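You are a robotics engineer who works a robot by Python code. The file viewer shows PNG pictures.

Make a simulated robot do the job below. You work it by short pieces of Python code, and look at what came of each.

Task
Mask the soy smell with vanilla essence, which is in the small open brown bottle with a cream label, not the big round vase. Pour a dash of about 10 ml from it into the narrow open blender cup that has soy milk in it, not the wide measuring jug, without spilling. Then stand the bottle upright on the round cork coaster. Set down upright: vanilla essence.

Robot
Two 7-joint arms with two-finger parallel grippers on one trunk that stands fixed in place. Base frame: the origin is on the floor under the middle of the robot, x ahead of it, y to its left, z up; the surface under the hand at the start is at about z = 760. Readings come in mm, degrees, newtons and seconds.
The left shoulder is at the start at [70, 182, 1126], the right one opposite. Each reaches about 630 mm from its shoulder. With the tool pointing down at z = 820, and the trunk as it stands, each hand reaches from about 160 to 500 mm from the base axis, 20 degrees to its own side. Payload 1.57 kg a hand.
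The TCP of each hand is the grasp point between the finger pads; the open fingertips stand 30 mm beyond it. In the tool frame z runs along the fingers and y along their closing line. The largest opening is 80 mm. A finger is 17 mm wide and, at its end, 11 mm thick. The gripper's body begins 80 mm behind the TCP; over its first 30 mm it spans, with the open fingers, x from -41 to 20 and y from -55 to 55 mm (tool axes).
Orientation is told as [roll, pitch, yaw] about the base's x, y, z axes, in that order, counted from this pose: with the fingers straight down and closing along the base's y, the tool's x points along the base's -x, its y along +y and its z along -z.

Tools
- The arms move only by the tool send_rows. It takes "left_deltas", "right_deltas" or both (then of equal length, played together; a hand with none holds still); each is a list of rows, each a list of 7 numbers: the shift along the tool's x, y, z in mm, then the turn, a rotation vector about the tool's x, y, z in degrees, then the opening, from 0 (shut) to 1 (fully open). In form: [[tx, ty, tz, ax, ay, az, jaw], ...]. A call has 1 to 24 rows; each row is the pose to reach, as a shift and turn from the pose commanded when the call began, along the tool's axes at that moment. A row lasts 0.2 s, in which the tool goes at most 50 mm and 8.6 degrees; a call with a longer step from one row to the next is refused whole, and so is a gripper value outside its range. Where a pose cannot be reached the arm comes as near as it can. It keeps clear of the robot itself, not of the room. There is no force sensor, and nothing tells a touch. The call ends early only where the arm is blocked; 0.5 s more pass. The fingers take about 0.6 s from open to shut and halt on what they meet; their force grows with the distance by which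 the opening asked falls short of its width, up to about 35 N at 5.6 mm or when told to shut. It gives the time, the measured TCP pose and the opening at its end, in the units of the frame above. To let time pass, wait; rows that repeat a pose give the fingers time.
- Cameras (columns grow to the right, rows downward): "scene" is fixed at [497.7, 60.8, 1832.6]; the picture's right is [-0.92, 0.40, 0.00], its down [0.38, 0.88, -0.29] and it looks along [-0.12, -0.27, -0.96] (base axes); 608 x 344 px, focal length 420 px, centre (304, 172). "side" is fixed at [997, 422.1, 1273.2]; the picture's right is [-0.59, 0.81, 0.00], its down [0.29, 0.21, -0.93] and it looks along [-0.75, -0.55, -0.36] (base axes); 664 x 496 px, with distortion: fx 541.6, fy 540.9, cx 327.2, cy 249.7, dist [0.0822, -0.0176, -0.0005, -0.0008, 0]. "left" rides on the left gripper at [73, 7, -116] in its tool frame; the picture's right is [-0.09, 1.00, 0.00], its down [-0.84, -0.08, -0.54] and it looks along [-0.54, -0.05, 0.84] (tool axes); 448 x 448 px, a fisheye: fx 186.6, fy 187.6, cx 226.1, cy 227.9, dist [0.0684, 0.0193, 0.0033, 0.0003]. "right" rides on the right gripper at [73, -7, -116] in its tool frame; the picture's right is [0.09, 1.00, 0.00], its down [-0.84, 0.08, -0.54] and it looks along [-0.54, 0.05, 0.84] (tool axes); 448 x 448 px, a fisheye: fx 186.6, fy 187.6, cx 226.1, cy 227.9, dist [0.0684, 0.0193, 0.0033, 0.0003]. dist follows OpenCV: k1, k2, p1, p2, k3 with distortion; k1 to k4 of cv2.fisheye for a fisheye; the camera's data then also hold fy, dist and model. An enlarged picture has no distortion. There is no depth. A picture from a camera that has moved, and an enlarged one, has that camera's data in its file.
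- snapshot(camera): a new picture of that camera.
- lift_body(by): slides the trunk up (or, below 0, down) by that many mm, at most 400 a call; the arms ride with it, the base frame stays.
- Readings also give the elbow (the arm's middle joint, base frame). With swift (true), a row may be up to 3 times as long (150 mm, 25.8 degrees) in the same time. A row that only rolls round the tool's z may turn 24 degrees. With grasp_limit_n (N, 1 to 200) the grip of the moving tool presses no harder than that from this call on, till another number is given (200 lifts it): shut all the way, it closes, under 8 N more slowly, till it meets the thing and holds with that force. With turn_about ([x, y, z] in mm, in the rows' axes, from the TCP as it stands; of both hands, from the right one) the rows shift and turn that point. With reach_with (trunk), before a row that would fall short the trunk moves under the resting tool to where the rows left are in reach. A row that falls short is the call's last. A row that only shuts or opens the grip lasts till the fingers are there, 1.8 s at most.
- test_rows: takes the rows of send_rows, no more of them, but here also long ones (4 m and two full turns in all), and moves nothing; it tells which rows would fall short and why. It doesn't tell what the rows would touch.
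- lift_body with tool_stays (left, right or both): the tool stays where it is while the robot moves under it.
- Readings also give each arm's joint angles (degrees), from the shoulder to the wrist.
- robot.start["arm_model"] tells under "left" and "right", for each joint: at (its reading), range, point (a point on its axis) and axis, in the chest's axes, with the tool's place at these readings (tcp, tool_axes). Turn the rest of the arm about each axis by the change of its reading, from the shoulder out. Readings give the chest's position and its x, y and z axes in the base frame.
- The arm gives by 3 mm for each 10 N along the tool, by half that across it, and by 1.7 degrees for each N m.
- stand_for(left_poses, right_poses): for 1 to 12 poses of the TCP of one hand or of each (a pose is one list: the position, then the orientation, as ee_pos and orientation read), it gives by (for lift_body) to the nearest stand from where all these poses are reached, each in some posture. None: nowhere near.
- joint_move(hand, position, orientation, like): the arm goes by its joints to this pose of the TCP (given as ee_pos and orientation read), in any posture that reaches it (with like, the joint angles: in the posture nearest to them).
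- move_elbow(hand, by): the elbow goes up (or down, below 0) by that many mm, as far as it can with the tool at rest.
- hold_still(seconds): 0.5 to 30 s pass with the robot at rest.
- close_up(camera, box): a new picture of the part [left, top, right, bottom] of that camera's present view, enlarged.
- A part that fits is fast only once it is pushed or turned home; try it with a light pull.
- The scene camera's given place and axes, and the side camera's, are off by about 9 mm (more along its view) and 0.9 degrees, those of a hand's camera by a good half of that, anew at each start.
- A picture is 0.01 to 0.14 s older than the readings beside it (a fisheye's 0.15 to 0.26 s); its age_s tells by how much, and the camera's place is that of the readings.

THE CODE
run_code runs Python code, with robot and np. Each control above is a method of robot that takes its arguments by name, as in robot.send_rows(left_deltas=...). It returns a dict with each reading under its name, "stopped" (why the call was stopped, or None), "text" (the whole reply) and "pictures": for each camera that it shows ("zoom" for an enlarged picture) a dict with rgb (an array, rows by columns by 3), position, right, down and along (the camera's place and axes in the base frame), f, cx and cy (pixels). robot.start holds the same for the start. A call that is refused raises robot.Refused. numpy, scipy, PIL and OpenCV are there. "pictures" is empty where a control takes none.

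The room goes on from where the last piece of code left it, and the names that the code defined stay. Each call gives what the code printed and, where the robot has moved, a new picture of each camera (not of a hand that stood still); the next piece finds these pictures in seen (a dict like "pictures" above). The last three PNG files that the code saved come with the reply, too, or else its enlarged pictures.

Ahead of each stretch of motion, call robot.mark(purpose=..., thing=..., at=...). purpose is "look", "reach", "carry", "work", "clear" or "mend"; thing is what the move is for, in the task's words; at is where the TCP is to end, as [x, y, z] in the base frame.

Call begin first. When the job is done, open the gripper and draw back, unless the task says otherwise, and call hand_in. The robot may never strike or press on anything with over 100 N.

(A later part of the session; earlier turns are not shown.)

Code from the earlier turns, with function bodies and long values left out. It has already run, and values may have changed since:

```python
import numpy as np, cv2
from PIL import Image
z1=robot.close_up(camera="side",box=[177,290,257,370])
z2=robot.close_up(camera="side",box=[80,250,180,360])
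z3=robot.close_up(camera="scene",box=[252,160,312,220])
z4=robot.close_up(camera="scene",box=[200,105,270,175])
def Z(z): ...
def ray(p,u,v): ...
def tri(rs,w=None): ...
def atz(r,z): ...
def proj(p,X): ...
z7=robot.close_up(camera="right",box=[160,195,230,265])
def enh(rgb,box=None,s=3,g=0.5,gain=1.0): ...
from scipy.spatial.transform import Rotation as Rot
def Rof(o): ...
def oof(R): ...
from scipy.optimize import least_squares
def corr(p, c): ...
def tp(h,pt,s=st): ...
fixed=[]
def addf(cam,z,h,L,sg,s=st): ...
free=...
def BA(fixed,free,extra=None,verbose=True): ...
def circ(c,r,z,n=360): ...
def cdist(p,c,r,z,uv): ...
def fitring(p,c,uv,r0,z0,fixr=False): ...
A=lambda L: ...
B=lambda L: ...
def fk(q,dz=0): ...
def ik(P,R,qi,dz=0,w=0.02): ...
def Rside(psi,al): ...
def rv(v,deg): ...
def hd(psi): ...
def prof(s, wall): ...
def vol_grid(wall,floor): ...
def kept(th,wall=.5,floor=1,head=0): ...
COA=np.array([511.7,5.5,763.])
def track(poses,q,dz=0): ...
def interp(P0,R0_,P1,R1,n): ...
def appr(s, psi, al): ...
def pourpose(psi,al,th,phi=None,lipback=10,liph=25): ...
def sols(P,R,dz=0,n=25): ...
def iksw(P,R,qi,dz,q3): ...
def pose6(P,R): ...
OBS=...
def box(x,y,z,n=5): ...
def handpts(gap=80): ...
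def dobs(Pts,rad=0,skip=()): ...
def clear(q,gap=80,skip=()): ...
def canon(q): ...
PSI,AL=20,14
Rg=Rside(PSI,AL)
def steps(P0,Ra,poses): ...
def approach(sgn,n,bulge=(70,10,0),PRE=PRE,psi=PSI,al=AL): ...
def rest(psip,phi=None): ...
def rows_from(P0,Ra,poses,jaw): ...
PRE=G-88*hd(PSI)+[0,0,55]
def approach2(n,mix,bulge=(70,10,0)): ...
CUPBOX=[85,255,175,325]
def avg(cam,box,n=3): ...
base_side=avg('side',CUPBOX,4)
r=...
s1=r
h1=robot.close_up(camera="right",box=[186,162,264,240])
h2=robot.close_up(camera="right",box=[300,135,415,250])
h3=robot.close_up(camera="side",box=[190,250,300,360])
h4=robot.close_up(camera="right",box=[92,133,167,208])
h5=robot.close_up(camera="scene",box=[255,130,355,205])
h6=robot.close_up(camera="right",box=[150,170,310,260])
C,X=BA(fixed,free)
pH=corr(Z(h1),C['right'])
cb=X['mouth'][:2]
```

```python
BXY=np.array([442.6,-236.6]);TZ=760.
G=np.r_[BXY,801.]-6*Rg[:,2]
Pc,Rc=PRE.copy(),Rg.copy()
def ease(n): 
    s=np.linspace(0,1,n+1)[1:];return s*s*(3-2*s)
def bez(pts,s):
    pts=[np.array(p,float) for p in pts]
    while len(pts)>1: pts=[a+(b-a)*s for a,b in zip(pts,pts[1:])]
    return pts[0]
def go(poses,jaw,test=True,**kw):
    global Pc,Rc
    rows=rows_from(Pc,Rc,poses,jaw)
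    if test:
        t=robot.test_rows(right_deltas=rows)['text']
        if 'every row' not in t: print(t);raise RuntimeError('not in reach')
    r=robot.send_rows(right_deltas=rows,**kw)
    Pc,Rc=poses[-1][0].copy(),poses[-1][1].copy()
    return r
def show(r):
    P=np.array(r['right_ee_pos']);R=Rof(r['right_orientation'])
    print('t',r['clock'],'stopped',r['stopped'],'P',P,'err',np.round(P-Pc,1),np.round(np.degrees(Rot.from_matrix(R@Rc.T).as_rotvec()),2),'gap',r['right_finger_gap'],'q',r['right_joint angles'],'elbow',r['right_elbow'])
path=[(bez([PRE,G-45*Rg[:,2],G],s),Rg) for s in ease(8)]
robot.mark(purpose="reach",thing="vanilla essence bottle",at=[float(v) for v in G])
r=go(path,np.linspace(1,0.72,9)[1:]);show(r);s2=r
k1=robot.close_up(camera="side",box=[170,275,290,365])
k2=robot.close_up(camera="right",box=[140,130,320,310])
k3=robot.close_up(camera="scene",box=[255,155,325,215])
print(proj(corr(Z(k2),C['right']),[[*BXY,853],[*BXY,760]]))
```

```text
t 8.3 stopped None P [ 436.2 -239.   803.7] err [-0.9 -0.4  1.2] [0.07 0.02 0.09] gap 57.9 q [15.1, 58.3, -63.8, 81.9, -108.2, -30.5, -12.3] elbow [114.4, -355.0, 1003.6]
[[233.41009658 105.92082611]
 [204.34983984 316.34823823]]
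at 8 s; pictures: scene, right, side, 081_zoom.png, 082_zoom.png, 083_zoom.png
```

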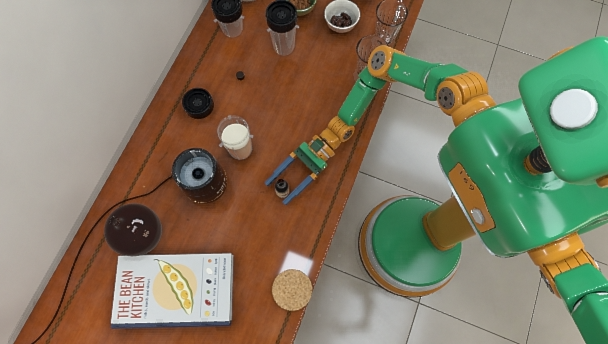

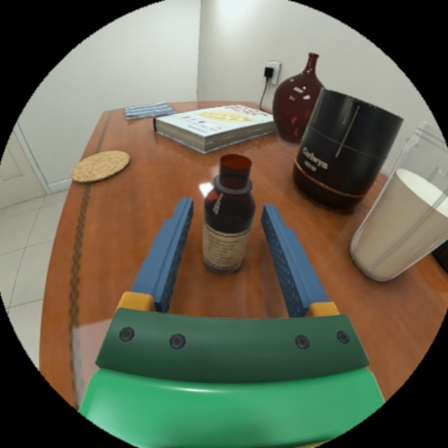

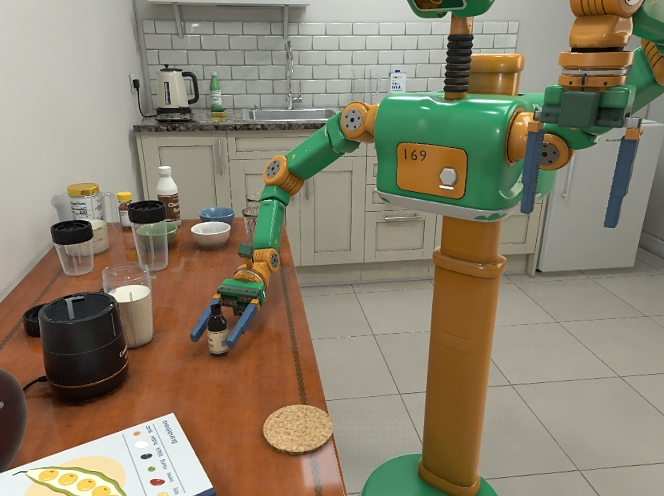

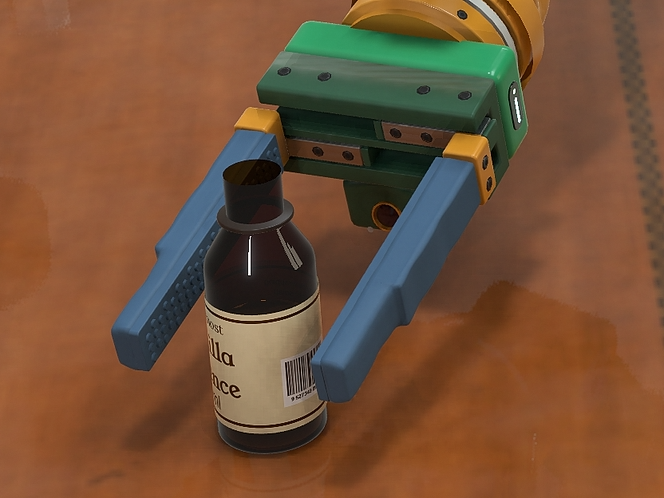

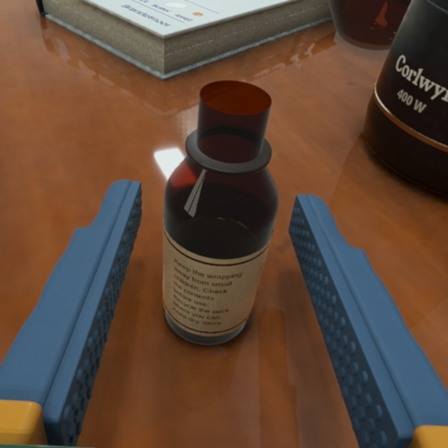

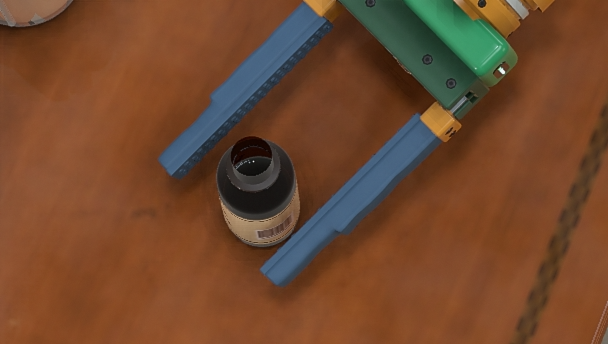

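```python
r=go([(Pc,Rc)],0,test=False,grasp_limit_n=18);show(r);s3=r
k4=robot.close_up(camera="right",box=[180,145,285,250])
k5=robot.close_up(camera="side",box=[177,290,257,370])
k6=robot.close_up(camera="right",box=[335,110,447,290])
```

```text
t 9.9 stopped None P [ 436.7 -238.5  803.3] err [-0.4  0.1  0.8] [-0.02 -0.22  0.11] gap 34.4 q [15.2, 58.1, -63.8, 81.7, -108.3, -30.5, -12.5] elbow [114.6, -357.4, 998.3]
at 10 s; pictures: scene, right, side, 086_zoom.png, 087_zoom.png, 088_zoom.png
```

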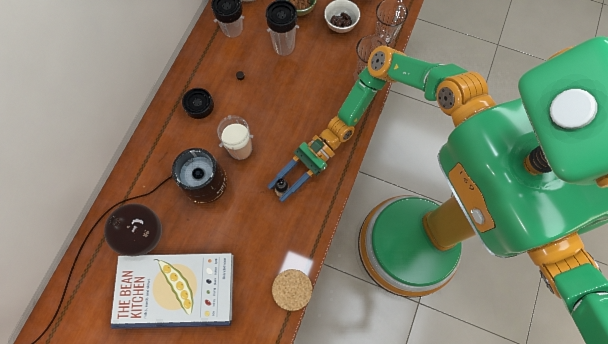

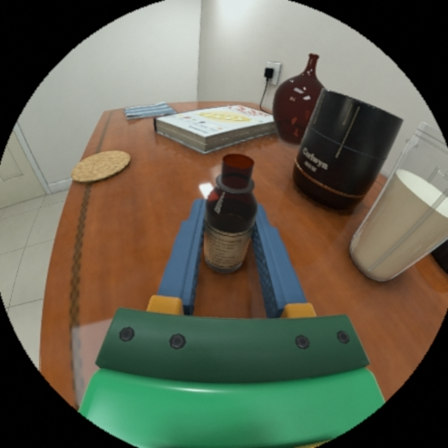

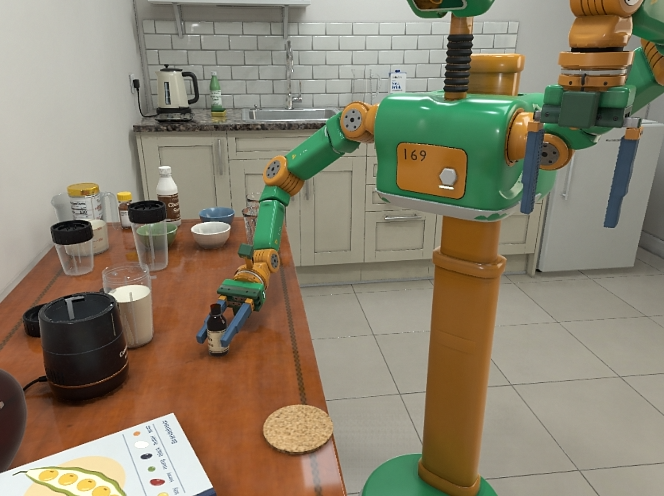

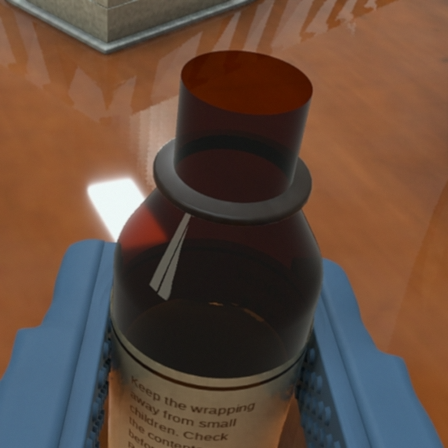

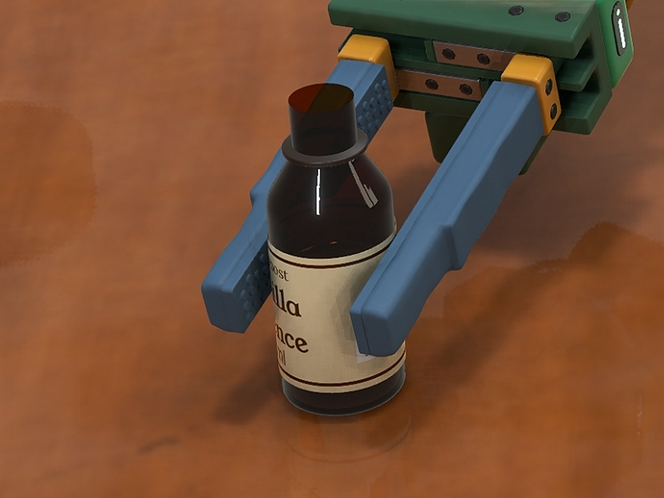

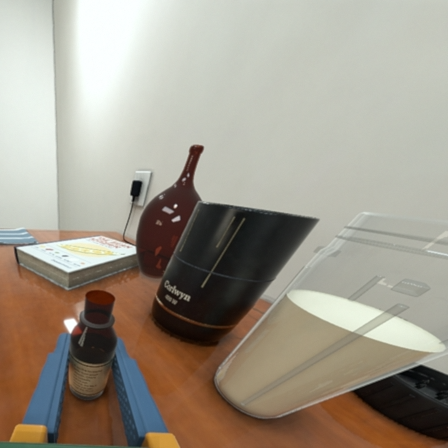

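```python
views=[(corr(Z(z2),C['side']),[(207,102),(410,76),(320,52),(260,62)]),(corr(base_side,C['side']),[(135,128),(457,82),(340,47),(240,164),(350,157)]),(corr(Z(z4),C['scene']),[(218,122),(371,115),(295,51),(292,187)]),(corr(Z(z7),C['right']),[(102,325),(190,390),(283,320),(190,254)]),(corr(Z(h2),C['right']),[(360,164),(147,106),(260,115)])]
o=least_squares(lambda x:np.concatenate([cdist(p,x[:2],x[2],x[3],uv) for p,uv in views]),[503,-393,37,903]);print('rim',o.x,np.round(o.fun,1))
CUP=np.array([o.x[0],o.x[1],o.x[3]])
print(tri([ray(corr(Z(k4),C['right']),247,82),ray(corr(Z(k5),C['side']),321,98)]))
Pm=np.array(s3['right_ee_pos']);Rm=Rof(s3['right_orientation'])
MOUTH=np.array([442.2,-236.8,853.4])
m_t=Rm.T@(MOUTH-Pm);a_t=Rg.T@np.array([0,0,1.]);print('mouth in tool',m_t,a_t)
def botpts():
    L=[]
    e1=np.array([0,1.,0]);e2=np.cross(a_t,e1)
    for s in (0,15,30,45,58,65,71,77,78.5,85,93):
        rr=11.9 if s==78.5 else prof(s,0)
        for t in np.linspace(0,2*np.pi,16,endpoint=False): L.append(m_t+(s-93)*a_t+rr*(np.cos(t)*e1+np.sin(t)*e2))
    return np.array(L)
BP=botpts()
def hp(gap):
    g=gap/2
    L=[box((-8.5,8.5),(s*g,s*(g+11)),(0,30),5) for s in(-1,1)]+[box((-8.5,8.5),(s*g,s*(g+16)),(-80,0),9) for s in(-1,1)]
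    L+=[box((-41,20),(-55,55),(-110,-80),7),box((-45,45),(-45,45),(-210,-110)),box((45,95),(-30,30),(-140,-100),3)]
    return np.vstack(L)
HP=hp(35)
OBS['cup']=(CUP[:2],38.5,CUP[2]);OBS['tabs']=(CUP[:2],50,CUP[2]-12);OBS['blender']=(np.array([623,-336.]),62,897)
def Rtilt(psi,th): 
    d=hd(psi-90);return rv(np.cross([0,0,1],d),th)@Rside(psi,AL)
def lip_t(): return m_t+8.9*np.array([0,1.,0])*np.sign((Rg.T@hd(PSI-90))[1])
def pour(psi,th,liph,lipback=9):
    R=Rtilt(psi,th);lip=CUP-lipback*hd(psi-90)+[0,0,liph]
    return lip-R@lip_t(),R
def clr(P,R):
    a=dobs(P+HP@R.T,0,('bottle',));b=dobs(P+BP@R.T,0,('bottle',));ka=min(a,key=a.get);kb=min(b,key=b.get)
    return ka,round(a[ka]),kb,round(b[kb])
PP=4
for th,lh in ((55,52),(65,44),(75,34),(80,30),(85,28),(90,28)): print(th,np.round(pour(PP,th,lh)[0]),clr(*pour(PP,th,lh)))
Pe,Re=pour(PP,68,42,12)
path=[]
for s in ease(16):
    P=bez([Pc,Pc+[0,0,110],Pe+[-8,45,5],Pe],s)
    u=np.clip((s-0.15)/0.85,0,1);w=u*u*(3-2*u)*0.5+0.5*u**1.3
    path.append((P,Rtilt(PSI+(PP-PSI)*u,68*w)))
print(steps(Pc,Rc,path))
for P,R in path: print(np.round(P),round(np.degrees(np.arccos((R@a_t)[2]))),clr(P,R))
print(robot.test_rows(right_deltas=rows_from(Pc,Rc,path+[pour(PP,80,30),pour(PP,92,28)],0))['text'])
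```

```text
rim [ 503.23751211 -391.95214794   37.68627192  903.12757767] [ 0.2 -1.3  1.6  3.3  2.  -0.4 -0.1 -3.6  2.6 -1.9  3.4  0.9 -4.7  1.4 -0.3  2.8 -2.2 -4.8  1.5 -0.7]
(array([ 443.50721466, -237.18144698,  854.70754661]), [array([ 0.6, -1. ,  0.8]), array([-0.6,  1. , -0.8])])
mouth in tool [50.02469103  0.37825597 -6.36688381] [ 0.97029573  0.         -0.2419219 ]
55 [ 493. -337.  934.] ('cup', 2, 'cup', 18)
65 [ 493. -334.  934.] ('cup', 3, 'cup', 19)
75 [ 493. -333.  933.] ('cup', 5, 'cup', 17)
80 [ 493. -333.  934.] ('cup', 7, 'cup', 16)
85 [ 493. -333.  936.] ('cup', 10, 'cup', 17)
90 [ 493. -333.  940.] ('cup', 12, 'cup', 20)
(np.float64(18.915636145628042), np.float64(9.566832422195732))
[ 437. -239.  806.] 0 ('table', 26, 'table', 3)
[ 437. -239.  816.] 0 ('table', 36, 'table', 13)
[ 438. -240.  831.] 0 ('table', 50, 'table', 28)
[ 440. -242.  848.] 0 ('table', 68, 'table', 45)
[ 444. -246.  866.] 3 ('tabs', 74, 'table', 63)
[ 449. -251.  884.] 7 ('tabs', 67, 'table', 79)
[ 455. -259.  899.] 15 ('tabs', 58, 'tabs', 73)
[ 462. -268.  912.] 23 ('tabs', 49, 'tabs', 64)
[ 469. -278.  922.] 33 ('tabs', 41, 'tabs', 56)
[ 476. -289.  928.] 42 ('tabs', 33, 'tabs', 49)
[ 482. -300.  933.] 50 ('tabs', 27, 'cup', 42)
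[ 487. -310.  935.] 57 ('tabs', 22, 'cup', 34)
[ 490. -318.  935.] 62 ('cup', 15, 'cup', 28)
[ 492. -325.  935.] 66 ('cup', 10, 'cup', 24)
[ 493. -329.  935.] 67 ('cup', 6, 'cup', 22)
[ 493. -331.  935.] 68 ('cup', 5, 'cup', 21)
every row is in reach
at 10 s; pictures: scene, side
```

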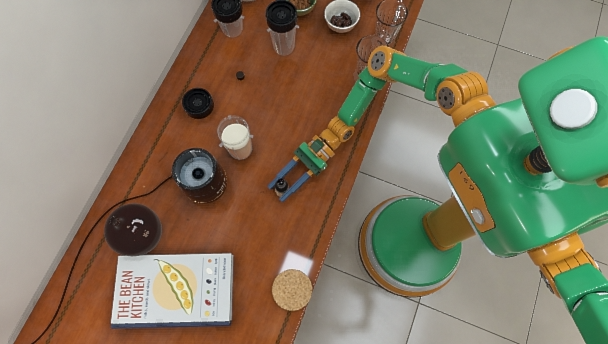

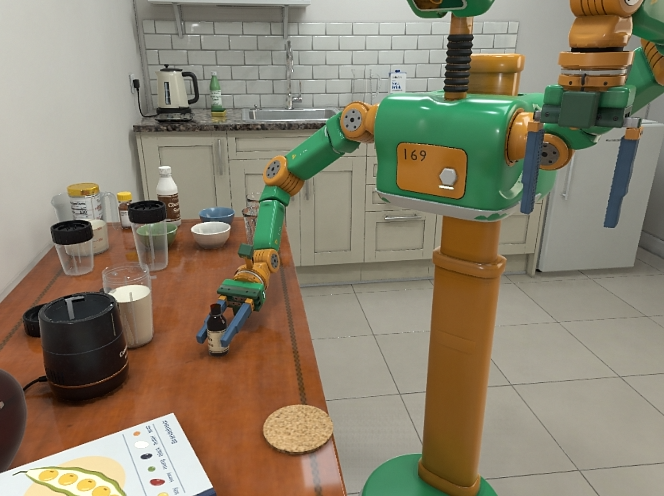

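```python
Pe,Re=pour(PP,62,55,15)
path=[]
for s in ease(19):
    P=bez([Pc,Pc+[0,0,115],Pe+[-8,45,5],Pe],s)
    u=np.clip((s-0.15)/0.85,0,1);w=u*u*(3-2*u)*0.5+0.5*u**1.3
    path.append((P,Rtilt(PSI+(PP-PSI)*u,62*w)))
print(steps(Pc,Rc,path),np.round(Pe),clr(Pe,Re))
for th,lh in ((70,46),(76,40),(80,36),(86,32)): print(th,np.round(pour(PP,th,lh,11)[0]),clr(*pour(PP,th,lh,11)))
robot.mark(purpose="carry",thing="vanilla essence bottle to the blender cup",at=[float(v) for v in Pe])
r=go(path,0);show(r);s4=r
m1=robot.close_up(camera="right",box=[180,145,285,250])
m2=robot.close_up(camera="side",box=[80,205,230,325])
m3=robot.close_up(camera="scene",box=[200,100,290,175])
```

```text
(np.float64(16.67767543831351), np.float64(7.411655474405913)) [ 493. -329.  943.] ('cup', 13, 'cup', 29)
70 [ 493. -331.  941.] ('cup', 10, 'cup', 26)
76 [ 493. -331.  940.] ('cup', 10, 'cup', 24)
80 [ 493. -331.  940.] ('cup', 11, 'cup', 22)
86 [ 493. -331.  941.] ('cup', 13, 'cup', 22)
t 14.2 stopped None P [ 493.5 -328.8  943.4] err [0.6 0.1 0.6] [ 0.32 -0.01  0.09] gap 0.0 q [30.7, 75.9, -60.7, 84.4, -122.1, -24.8, 81.5] elbow [118.4, -387.4, 1068.9]
at 14 s; pictures: scene, right, side, 094_zoom.png, 095_zoom.png, 096_zoom.png
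```

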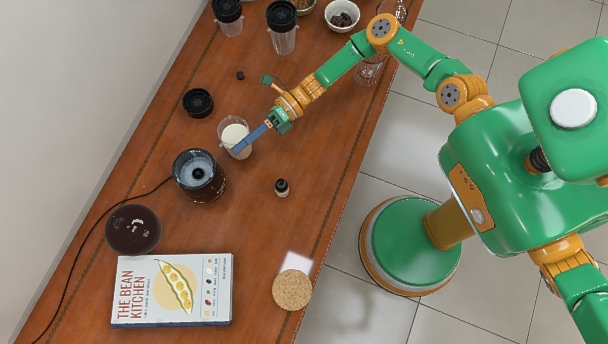

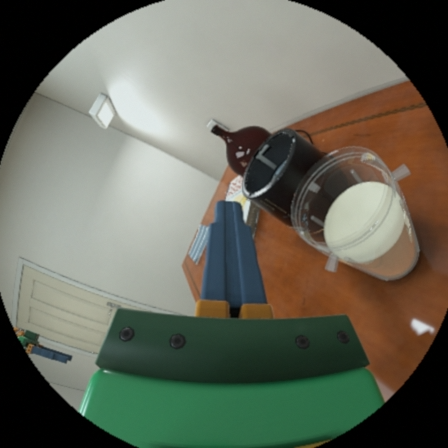

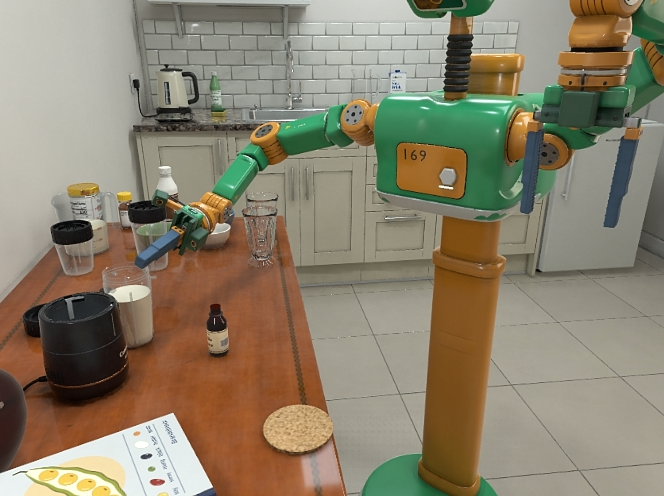

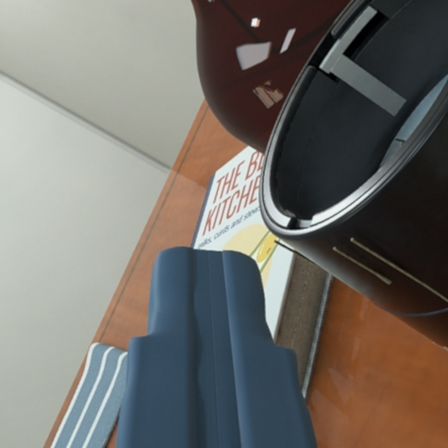

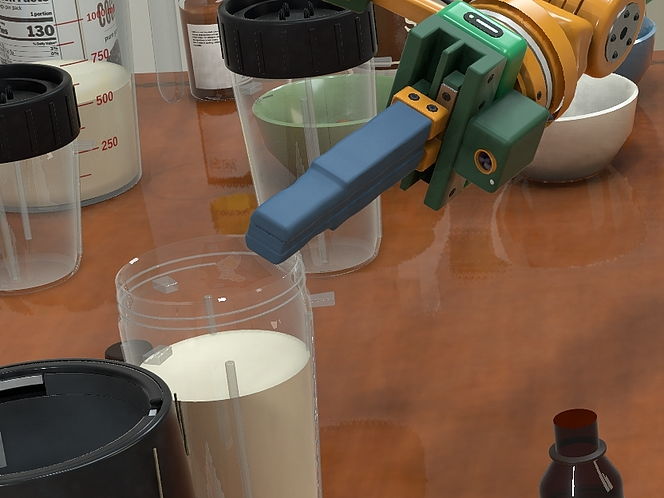

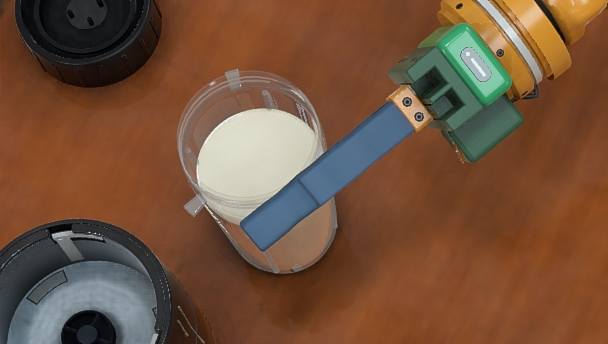

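```python
print(r['text'])
print(s3['text'])
n1=robot.close_up(camera="side",box=[177,290,257,370])
n2=robot.close_up(camera="scene",box=[252,160,312,220])
n3=robot.close_up(camera="left",box=[15,185,90,260])
```

```text
clock: 14.2
left_ee_pos: [338.0, 277.7, 1113.2]
left_orientation: [0.0, 0.1, 0.0]
left_finger_gap: 80.1
left_joint angles: [-23.2, 132.9, 40.7, 83.1, 128.1, -102.4, 21.1]
left_elbow: [147.7, 329.7, 1268.8]
right_ee_pos: [493.5, -328.8, 943.4]
right_orientation: [-82.8, 26.8, 109.8]
right_finger_gap: 0.0
right_joint angles: [30.7, 75.9, -60.7, 84.4, -122.1, -24.8, 81.5]
right_elbow: [118.4, -387.4, 1068.9]
right joints allow a turn about the tool's z of: [90.0, -280.0]
trunk travel left (down, up): [-764.0, 176.0]
chest position: [1.7, 0.8, 1127.2]
chest axes: [[1.0, 0.0, -0.0021], [0.0, 1.0, 0.0005], [0.0021, -0.0005, 1.0]]
clock: 9.9
left_ee_pos: [338.4, 279.4, 1113.0]
left_orientation: [0.0, 0.1, 0.0]
left_finger_gap: 80.1
left_joint angles: [-23.2, 132.9, 40.7, 83.1, 128.1, -102.4, 21.1]
left_elbow: [147.7, 329.7, 1268.8]
right_ee_pos: [436.7, -238.5, 803.3]
right_orientation: [0.4, 76.2, -159.5]
right_finger_gap: 34.4
right_joint angles: [15.2, 58.1, -63.8, 81.7, -108.3, -30.5, -12.5]
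right_elbow: [114.6, -357.4, 998.3]
right joints allow a turn about the tool's z of: [180.0, -190.0]
trunk travel left (down, up): [-764.0, 176.0]
chest position: [1.7, 1.2, 1127.1]
chest axes: [[1.0, 0.0, -0.0021], [0.0, 1.0, 0.0002], [0.0021, -0.0002, 1.0]]
at 14 s; pictures: 098_zoom.png, 099_zoom.png, 100_zoom.png
```

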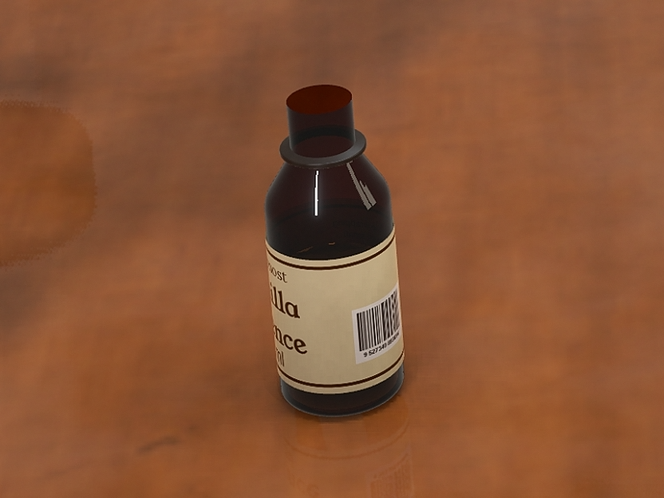

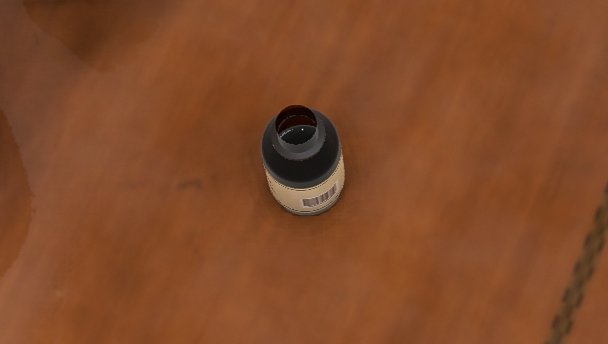

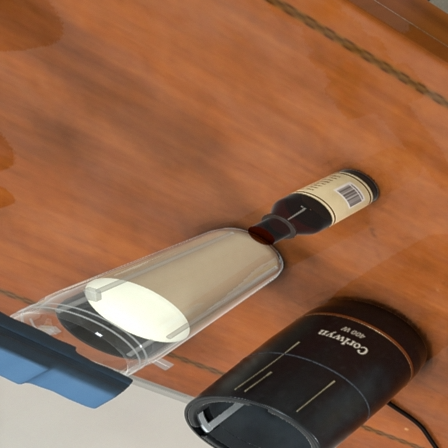

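```python
old=tri([ray(corr(Z(z1),C['side']),322.5,101),ray(corr(Z(z3),C['scene']),297.5,127.5)])[0]
new=tri([ray(corr(Z(n1),C['side']),319,100),ray(corr(Z(n2),C['scene']),296,124.5)])[0]
print(new-old)
BXY=np.array([442.6,-236.6])+(new-old)[:2];OBS['bottle']=(BXY,18,853)
G=np.r_[BXY,798.]-3*Rg[:,2]
path=[];jaw=[]
for s in 1-ease(17):
    P=bez([G,G+[0,0,125],Pe+[-8,45,5],Pe],s)
    u=np.clip((s-0.3)/0.7,0,1);w=u*u*(3-2*u)*0.4+0.6*u
    path.append((P,Rtilt(PSI+(PP-PSI)*u,62*w)));jaw.append(float(np.clip((1-s)/0.45,0,1)*0.8))
print(steps(Pc,Rc,path))
dm=[]
for (P,R),j in zip(path,jaw):
    d=dobs(P+hp(80*j)@R.T);k=min(d,key=d.get);dm.append(d[k]);print(np.round(P),round(j,2),k,round(d[k]))
assert min(dm)>10 and steps(Pc,Rc,path)[1]<8.6
robot.mark(purpose="mend",thing="vanilla essence bottle",at=[float(v) for v in G])
r=go(path,jaw,grasp_limit_n=200);show(r)
k2=robot.close_up(camera="right",box=[140,130,320,310])
```

```text
[ 0.03675235 -1.48604814 -0.11825897]
(np.float64(19.36019309424537), np.float64(9.281265727121905))
[ 493. -328.  943.] 0.02 cup 31
[ 492. -324.  943.] 0.07 cup 31
[ 490. -318.  943.] 0.15 cup 32
[ 488. -310.  943.] 0.25 cup 33
[ 484. -301.  941.] 0.37 cup 35
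[ 479. -291.  938.] 0.51 tabs 35
[ 473. -281.  933.] 0.66 tabs 35
[ 467. -272.  925.] 0.8 tabs 35
[ 460. -263.  914.] 0.8 tabs 41
[ 454. -255.  899.] 0.8 bottle 37
[ 449. -249.  883.] 0.8 bottle 19
[ 445. -245.  864.] 0.8 bottle 8
[ 442. -242.  845.] 0.8 bottle 11
[ 441. -240.  828.] 0.8 bottle 13
[ 440. -239.  813.] 0.8 bottle 14
[ 440. -239.  802.] 0.8 bottle 14
[ 440. -239.  799.] 0.8 bottle 14
Traceback (most recent call last):
  File "code30", line 16, in <module>
    assert min(dm)>10 and steps(Pc,Rc,path)[1]<8.6
           ^^^^^^^^^^^^^^^^^^^^^^^^^^^^^^^^^^^^^^^
AssertionError
at 14 s; pictures: none, as the robot has not moved
```

```python
path=[];jaw=[]
for s in 1-ease(20):
    P=bez([G,G+[0,0,75],G+[0,0,150],Pe+[-12,55,5],Pe],s)
    u=np.clip((s-0.27)/0.73,0,1);w=u*u*(3-2*u)*0.3+0.7*u
    path.append((P,Rtilt(PSI+(PP-PSI)*u,62*w)));jaw.append(float(np.clip((1-s)/0.45,0,1)*0.85))
print(steps(Pc,Rc,path))
dm=[min(dobs(P+hp(80*j)@R.T).values()) for (P,R),j in zip(path,jaw)];print(np.round(dm))
assert min(dm)>10 and steps(Pc,Rc,path)[1]<8.6
robot.mark(purpose="mend",thing="vanilla essence bottle",at=[float(v) for v in G])
r=go(path,jaw,grasp_limit_n=200);show(r)
k2=robot.close_up(camera="right",box=[140,130,320,310])
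print(proj(corr(Z(k2),C['right']),[[*BXY,853],[*BXY,760]]))
```

```text
(np.float64(16.743864702076262), np.float64(7.311505145181768))
[31. 32. 35. 38. 42. 45. 48. 49. 49. 52. 45. 34. 19. 14. 15. 16. 16. 16. 16. 16.]
t 18.5 stopped None P [ 439.9 -238.5  799.3] err [-0.   0.6  0.6] [-0.01 -0.11 -0.09] gap 68.0 q [15.4, 57.0, -63.6, 79.8, -110.2, -30.5, -10.6] elbow [115.6, -354.0, 997.9]
[[237.98290515  91.3383328 ]
 [205.57110005 314.48238804]]
at 19 s; pictures: scene, right, side, 103_zoom.png
```

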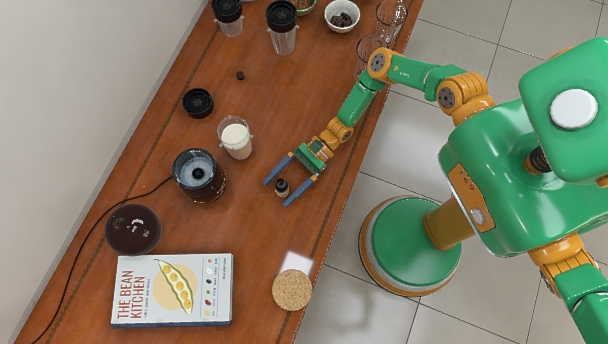

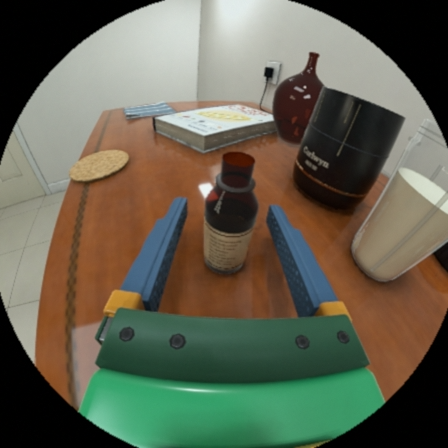

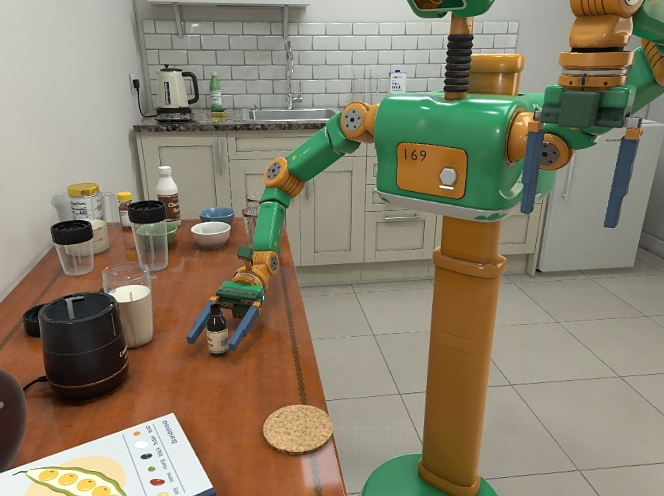

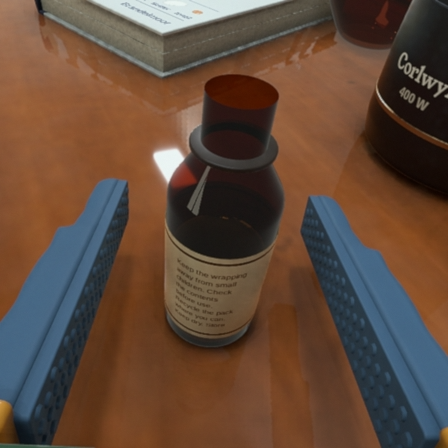

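```python
robot.mark(purpose="mend",thing="vanilla essence bottle",at=[float(v) for v in G+[0,0,14]])
r=go([(Pc,Rc)],0,test=False);show(r);s5=r
k4=robot.close_up(camera="right",box=[180,145,285,250])
k5=robot.close_up(camera="side",box=[177,290,257,370])
r=go([(G+[0,0,z],Rg) for z in (3,8,14)],0,test=False);show(r);s6=r
k7=robot.close_up(camera="right",box=[180,145,285,250])
k8=robot.close_up(camera="side",box=[177,290,257,370])
Image.fromarray(np.hstack([Z(k4)['rgb'],Z(k7)['rgb']])).save('a.png')
Image.fromarray(np.hstack([Z(k5)['rgb'][:,150:550],Z(k8)['rgb'][:,150:550]])).save('b.png')
```

```text
t 19.6 stopped None P [ 439.2 -237.8  798.2] err [-0.7  1.3 -0.5] [ 0.02  0.01 -0.  ] gap 33.8 q [15.6, 56.9, -63.6, 79.7, -110.2, -30.2, -10.6] elbow [115.6, -354.0, 997.9]
t 20.5 stopped None P [ 440.3 -238.   811.8] err [ 0.4  1.1 -0.9] [-0.07  0.19  0.  ] gap 33.8 q [14.3, 59.8, -61.1, 85.1, -106.2, -27.8, -14.6] elbow [110.5, -360.3, 1003.5]
at 21 s; pictures: scene, right, side, a.png, b.png
```

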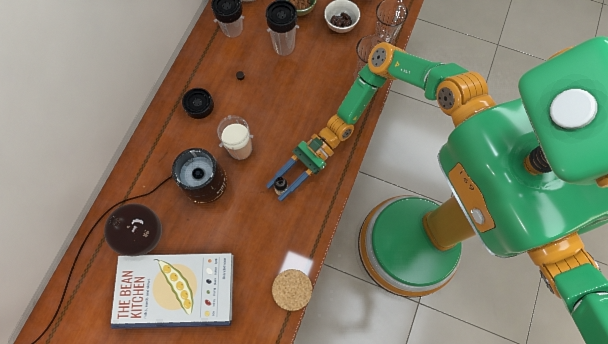

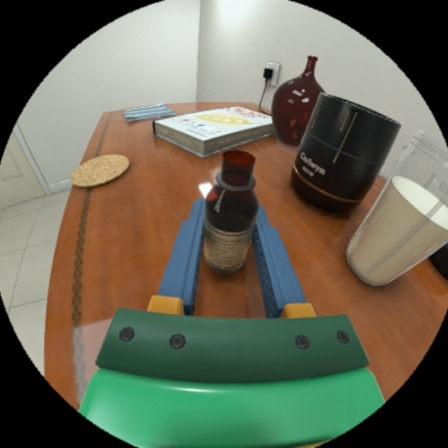

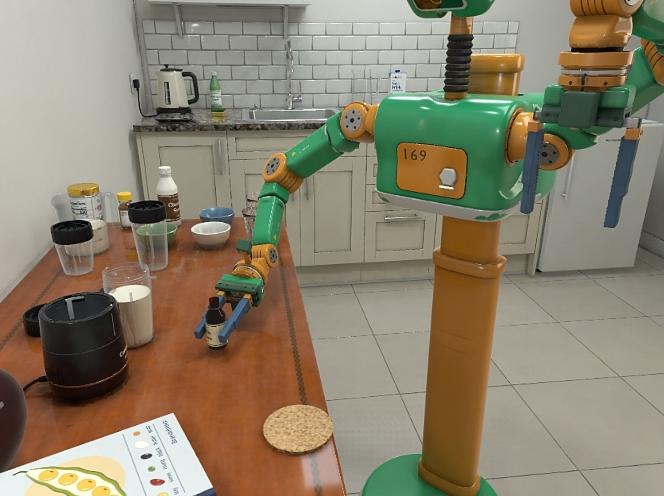

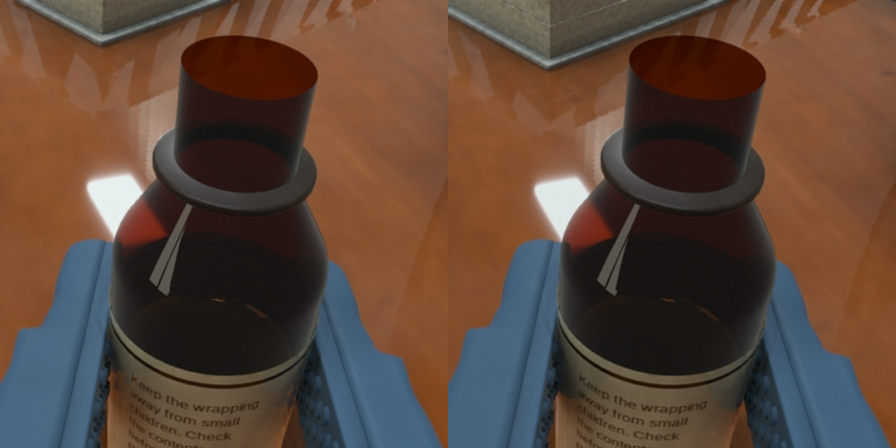

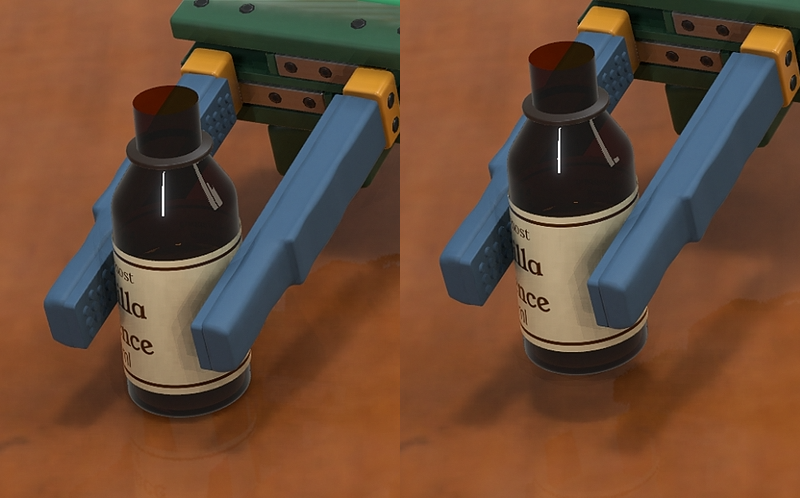

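```python
Pm=np.array(s5['right_ee_pos']);Rm=Rof(s5['right_orientation'])
MOUTH=np.array([442.8,-236.9,853.5])
m_t=Rm.T@(MOUTH-Pm);m_t[1]=0.3;print(m_t);BP=botpts()
Pe,Re=pour(PP,62,55,15)
path=[]
for s in ease(19):
    P=bez([Pc,Pc+[0,0,100],Pe+[-8,45,5],Pe],s)
    u=np.clip((s-0.12)/0.88,0,1);w=u*u*(3-2*u)*0.5+0.5*u**1.3
    path.append((P,Rtilt(PSI+(PP-PSI)*u,62*w)))
print(steps(Pc,Rc,path),np.round(Pe),[clr(*p) for p in path[-6:]])
for th,lh in ((70,46),(76,40),(80,36),(86,32)): print(th,np.round(pour(PP,th,lh,11)[0]),clr(*pour(PP,th,lh,11)))
robot.mark(purpose="carry",thing="vanilla essence bottle to the blender cup",at=[float(v) for v in Pe])
r=go(path,0);show(r);s4=r
m1=robot.close_up(camera="right",box=[180,145,285,250])
m2=robot.close_up(camera="side",box=[80,205,230,325])
m3=robot.close_up(camera="scene",box=[200,100,290,175])
```

```text
[54.55037903  0.3        -9.79719845]
(np.float64(15.112567056263016), np.float64(7.181384895799183)) [ 495. -324.  940.] [('cup', 30, 'cup', 44), ('cup', 24, 'cup', 39), ('cup', 20, 'cup', 35), ('cup', 16, 'cup', 32), ('cup', 14, 'cup', 30), ('cup', 13, 'cup', 29)]
70 [ 495. -326.  939.] ('cup', 11, 'cup', 26)
76 [ 495. -325.  939.] ('cup', 13, 'cup', 24)
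80 [ 495. -325.  939.] ('cup', 14, 'cup', 22)
86 [ 495. -326.  940.] ('cup', 17, 'cup', 22)
t 25.3 stopped None P [ 494.3 -323.9  940.5] err [-0.5  0.3  0.2] [ 0.41  0.03 -0.11] gap 33.8 q [29.8, 75.0, -59.6, 85.1, -119.7, -23.9, 78.3] elbow [117.6, -386.7, 1067.1]
at 25 s; pictures: scene, right, side, 114_zoom.png, 115_zoom.png, 116_zoom.png
```

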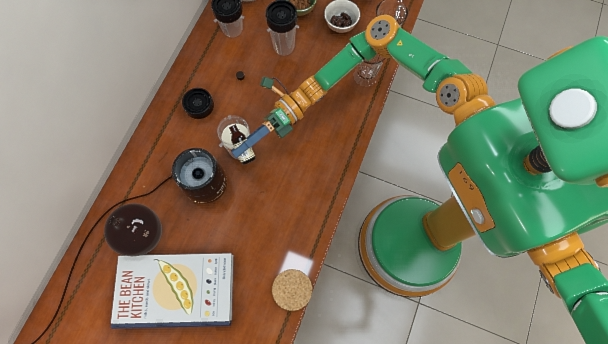

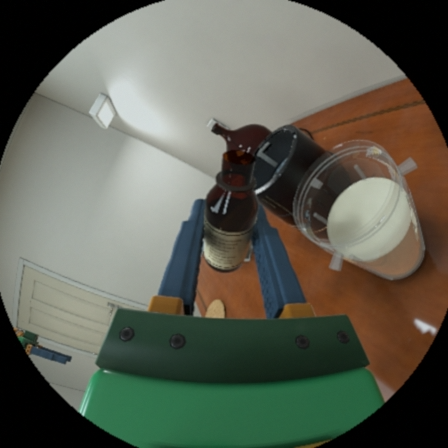

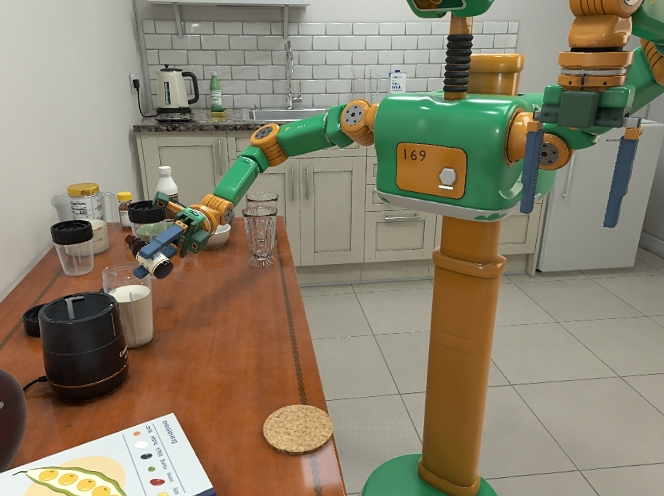

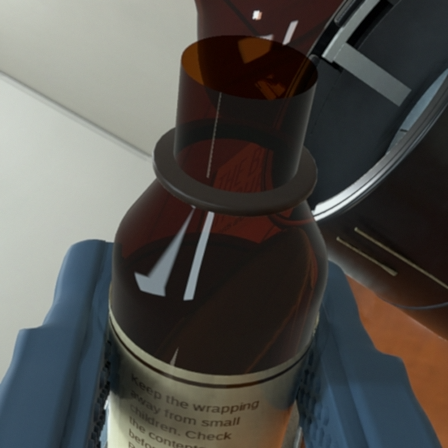

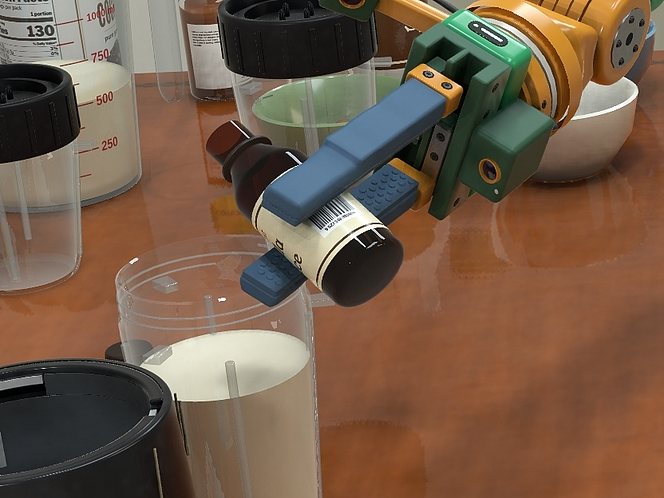

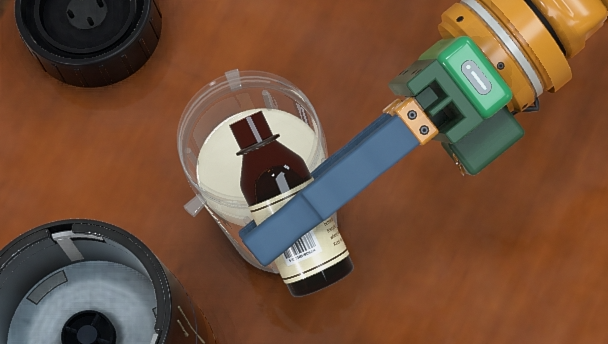

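```python
from scipy.ndimage import gaussian_filter1d
Pm=np.array(s4['right_ee_pos']);Rm=Rof(s4['right_orientation'])
print('mouth model',Pm+Rm@m_t,'seen',tri([ray(corr(Z(m2),C['side']),226,140),ray(corr(Z(m3),C['scene']),246,117)]),'cup',CUP)
pB=corr(base_side,C['side'])
MC=np.array([503.3,-392.6])
def edges(img,z0,pB=pB,r0=35.4):
    g=img.astype(float).mean(2)
    q=proj(pB,circ(MC,r0,z0,2000));cen=proj(pB,[[*MC,z0]])[0]
    out={}
    for nm,cols,sg in (('near',list(range(255,322,3))+list(range(360,440,3)),-1),('far',list(range(330,440,3)),1)):
        up=q[:,1]<cen[1]-0.17*(q[:,0]-cen[0])
        half=q[up] if nm=='far' else q[~up];half=half[np.argsort(half[:,0])]
        L=[]
        for u in cols:
            v0=int(np.interp(u,half[:,0],half[:,1]));col=g[:,u-1:u+2].mean(1)
            d=gaussian_filter1d(col,1.0,order=1)*sg;w=d[v0-14:v0+15];i=int(np.argmax(w))+v0-14
            L.append((u,i+0.5*(d[i-1]-d[i+1])/(d[i-1]-2*d[i]+d[i+1])))
        out[nm]=np.array(L)
    return out
E0=edges(base_side['rgbf'],857)
ring=lambda E,x:np.r_[cdist(pB,x[:2],x[2],857.,E['near']),cdist(pB,x[:2],x[2],857.,E['far'])]
o=least_squares(lambda x:ring(E0,x),[*MC,35.4]);print('milk ring',o.x,np.abs(o.fun).max())
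MC=o.x[:2].copy();MR=o.x[2]
def level(img,zg=858):
    E=edges(img,zg,r0=MR);res={}
    for k in E:
        f=lambda z:cdist(pB,MC,MR+0.035*(z[0]-857),z[0],E[k])
        res[k]=least_squares(f,[zg],loss='soft_l1',f_scale=.3,diff_step=1e-5).x[0]
    return res
L0=level(base_side['rgbf']);print(L0)
def poured(zg=858):
    p=Z(robot.close_up(camera='side',box=CUPBOX));L=level(p['rgb'],zg)
    return {k:round(float((L[k]-L0[k])*np.pi*35.5**2/1000),2) for k in L},p
print(poured()[0],poured()[0])
Image.fromarray(enh(Z(m1)['rgb'],[100,20,340,400],3,0.6,3)).save('a.png')
```

```text
mouth model [ 501.31542837 -372.68940102  965.84160735] seen (array([ 499.5254796 , -372.32596888,  964.6677081 ]), [array([ 0., -0.,  0.]), array([-0.,  0., -0.])]) cup [ 503.23751211 -391.95214794  903.12757767]
milk ring [ 502.51049306 -393.85037307   35.75631452] 0.346770010691446
{'near': np.float64(856.9995449827562), 'far': np.float64(857.000806046669)}
{'near': -0.04, 'far': -0.0} {'near': -0.04, 'far': -0.01}
at 25 s; pictures: a.png
```

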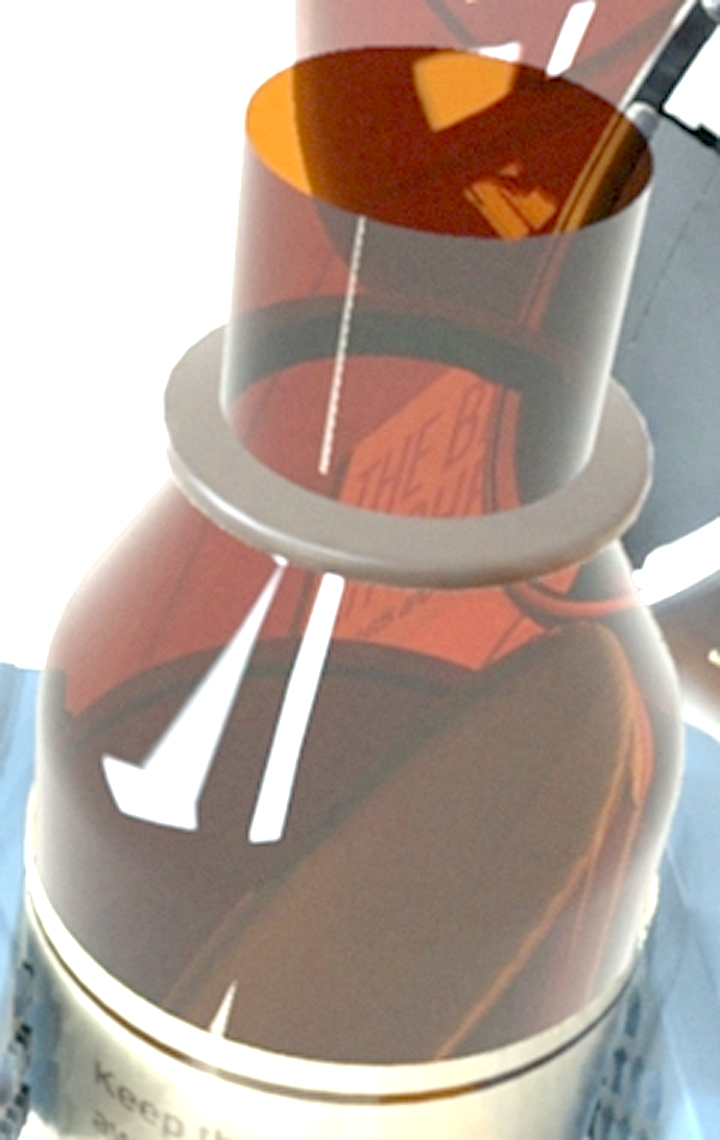

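```python
def LH(th): return float(np.interp(th,[62,70,76,80,86,92],[55,46,39.5,35,30,28]))
def LB(th): return float(np.interp(th,[62,76,92],[15,9,9]))
def tiltpath(a,b,n,e=None):
    ss=ease(n) if e is None else e
    return [pour(PP,t,LH(t),LB(t)) for t in a+(b-a)*ss]
def tilt_now(r):
    return float(np.degrees(np.arccos((Rof(r['right_orientation'])@a_t)[2])))
print([clr(*p) for p in tiltpath(62,90,8)])
path=tiltpath(62,80,8)
robot.mark(purpose="work",thing="pour vanilla essence into the blender cup",at=[float(v) for v in pour(PP,85,LH(85),9)[0]])
r=go(path,0);show(r);TH=80
print('tilt',tilt_now(r),poured()[0])
m1=robot.close_up(camera="right",box=[190,110,390,280])
m2=robot.close_up(camera="side",box=[80,225,200,325])
m3=robot.close_up(camera="right",box=[195,135,285,225])
Image.fromarray(Z(m1)['rgb']).save('a.png');Image.fromarray(Z(m2)['rgb']).save('b.png');Image.fromarray(enh(Z(m3)['rgb'],None,2,0.6,3)).save('c.png')
```

```text
[('cup', 13, 'cup', 29), ('cup', 12, 'cup', 28), ('cup', 11, 'cup', 26), ('cup', 11, 'cup', 23), ('cup', 13, 'cup', 21), ('cup', 15, 'cup', 20), ('cup', 16, 'cup', 20), ('cup', 17, 'cup', 21)]
t 27.1 stopped None P [ 494.4 -327.3  937.6] err [-0.6  0.   0. ] [ 0.23 -0.07  0.22] gap 33.8 q [32.6, 72.2, -65.1, 78.1, -124.3, -33.0, 100.5] elbow [124.5, -382.8, 1061.1]
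tilt 80.22842567190943 {'near': -0.06, 'far': -0.0}
at 27 s; pictures: scene, right, side, a.png, b.png, c.png
```

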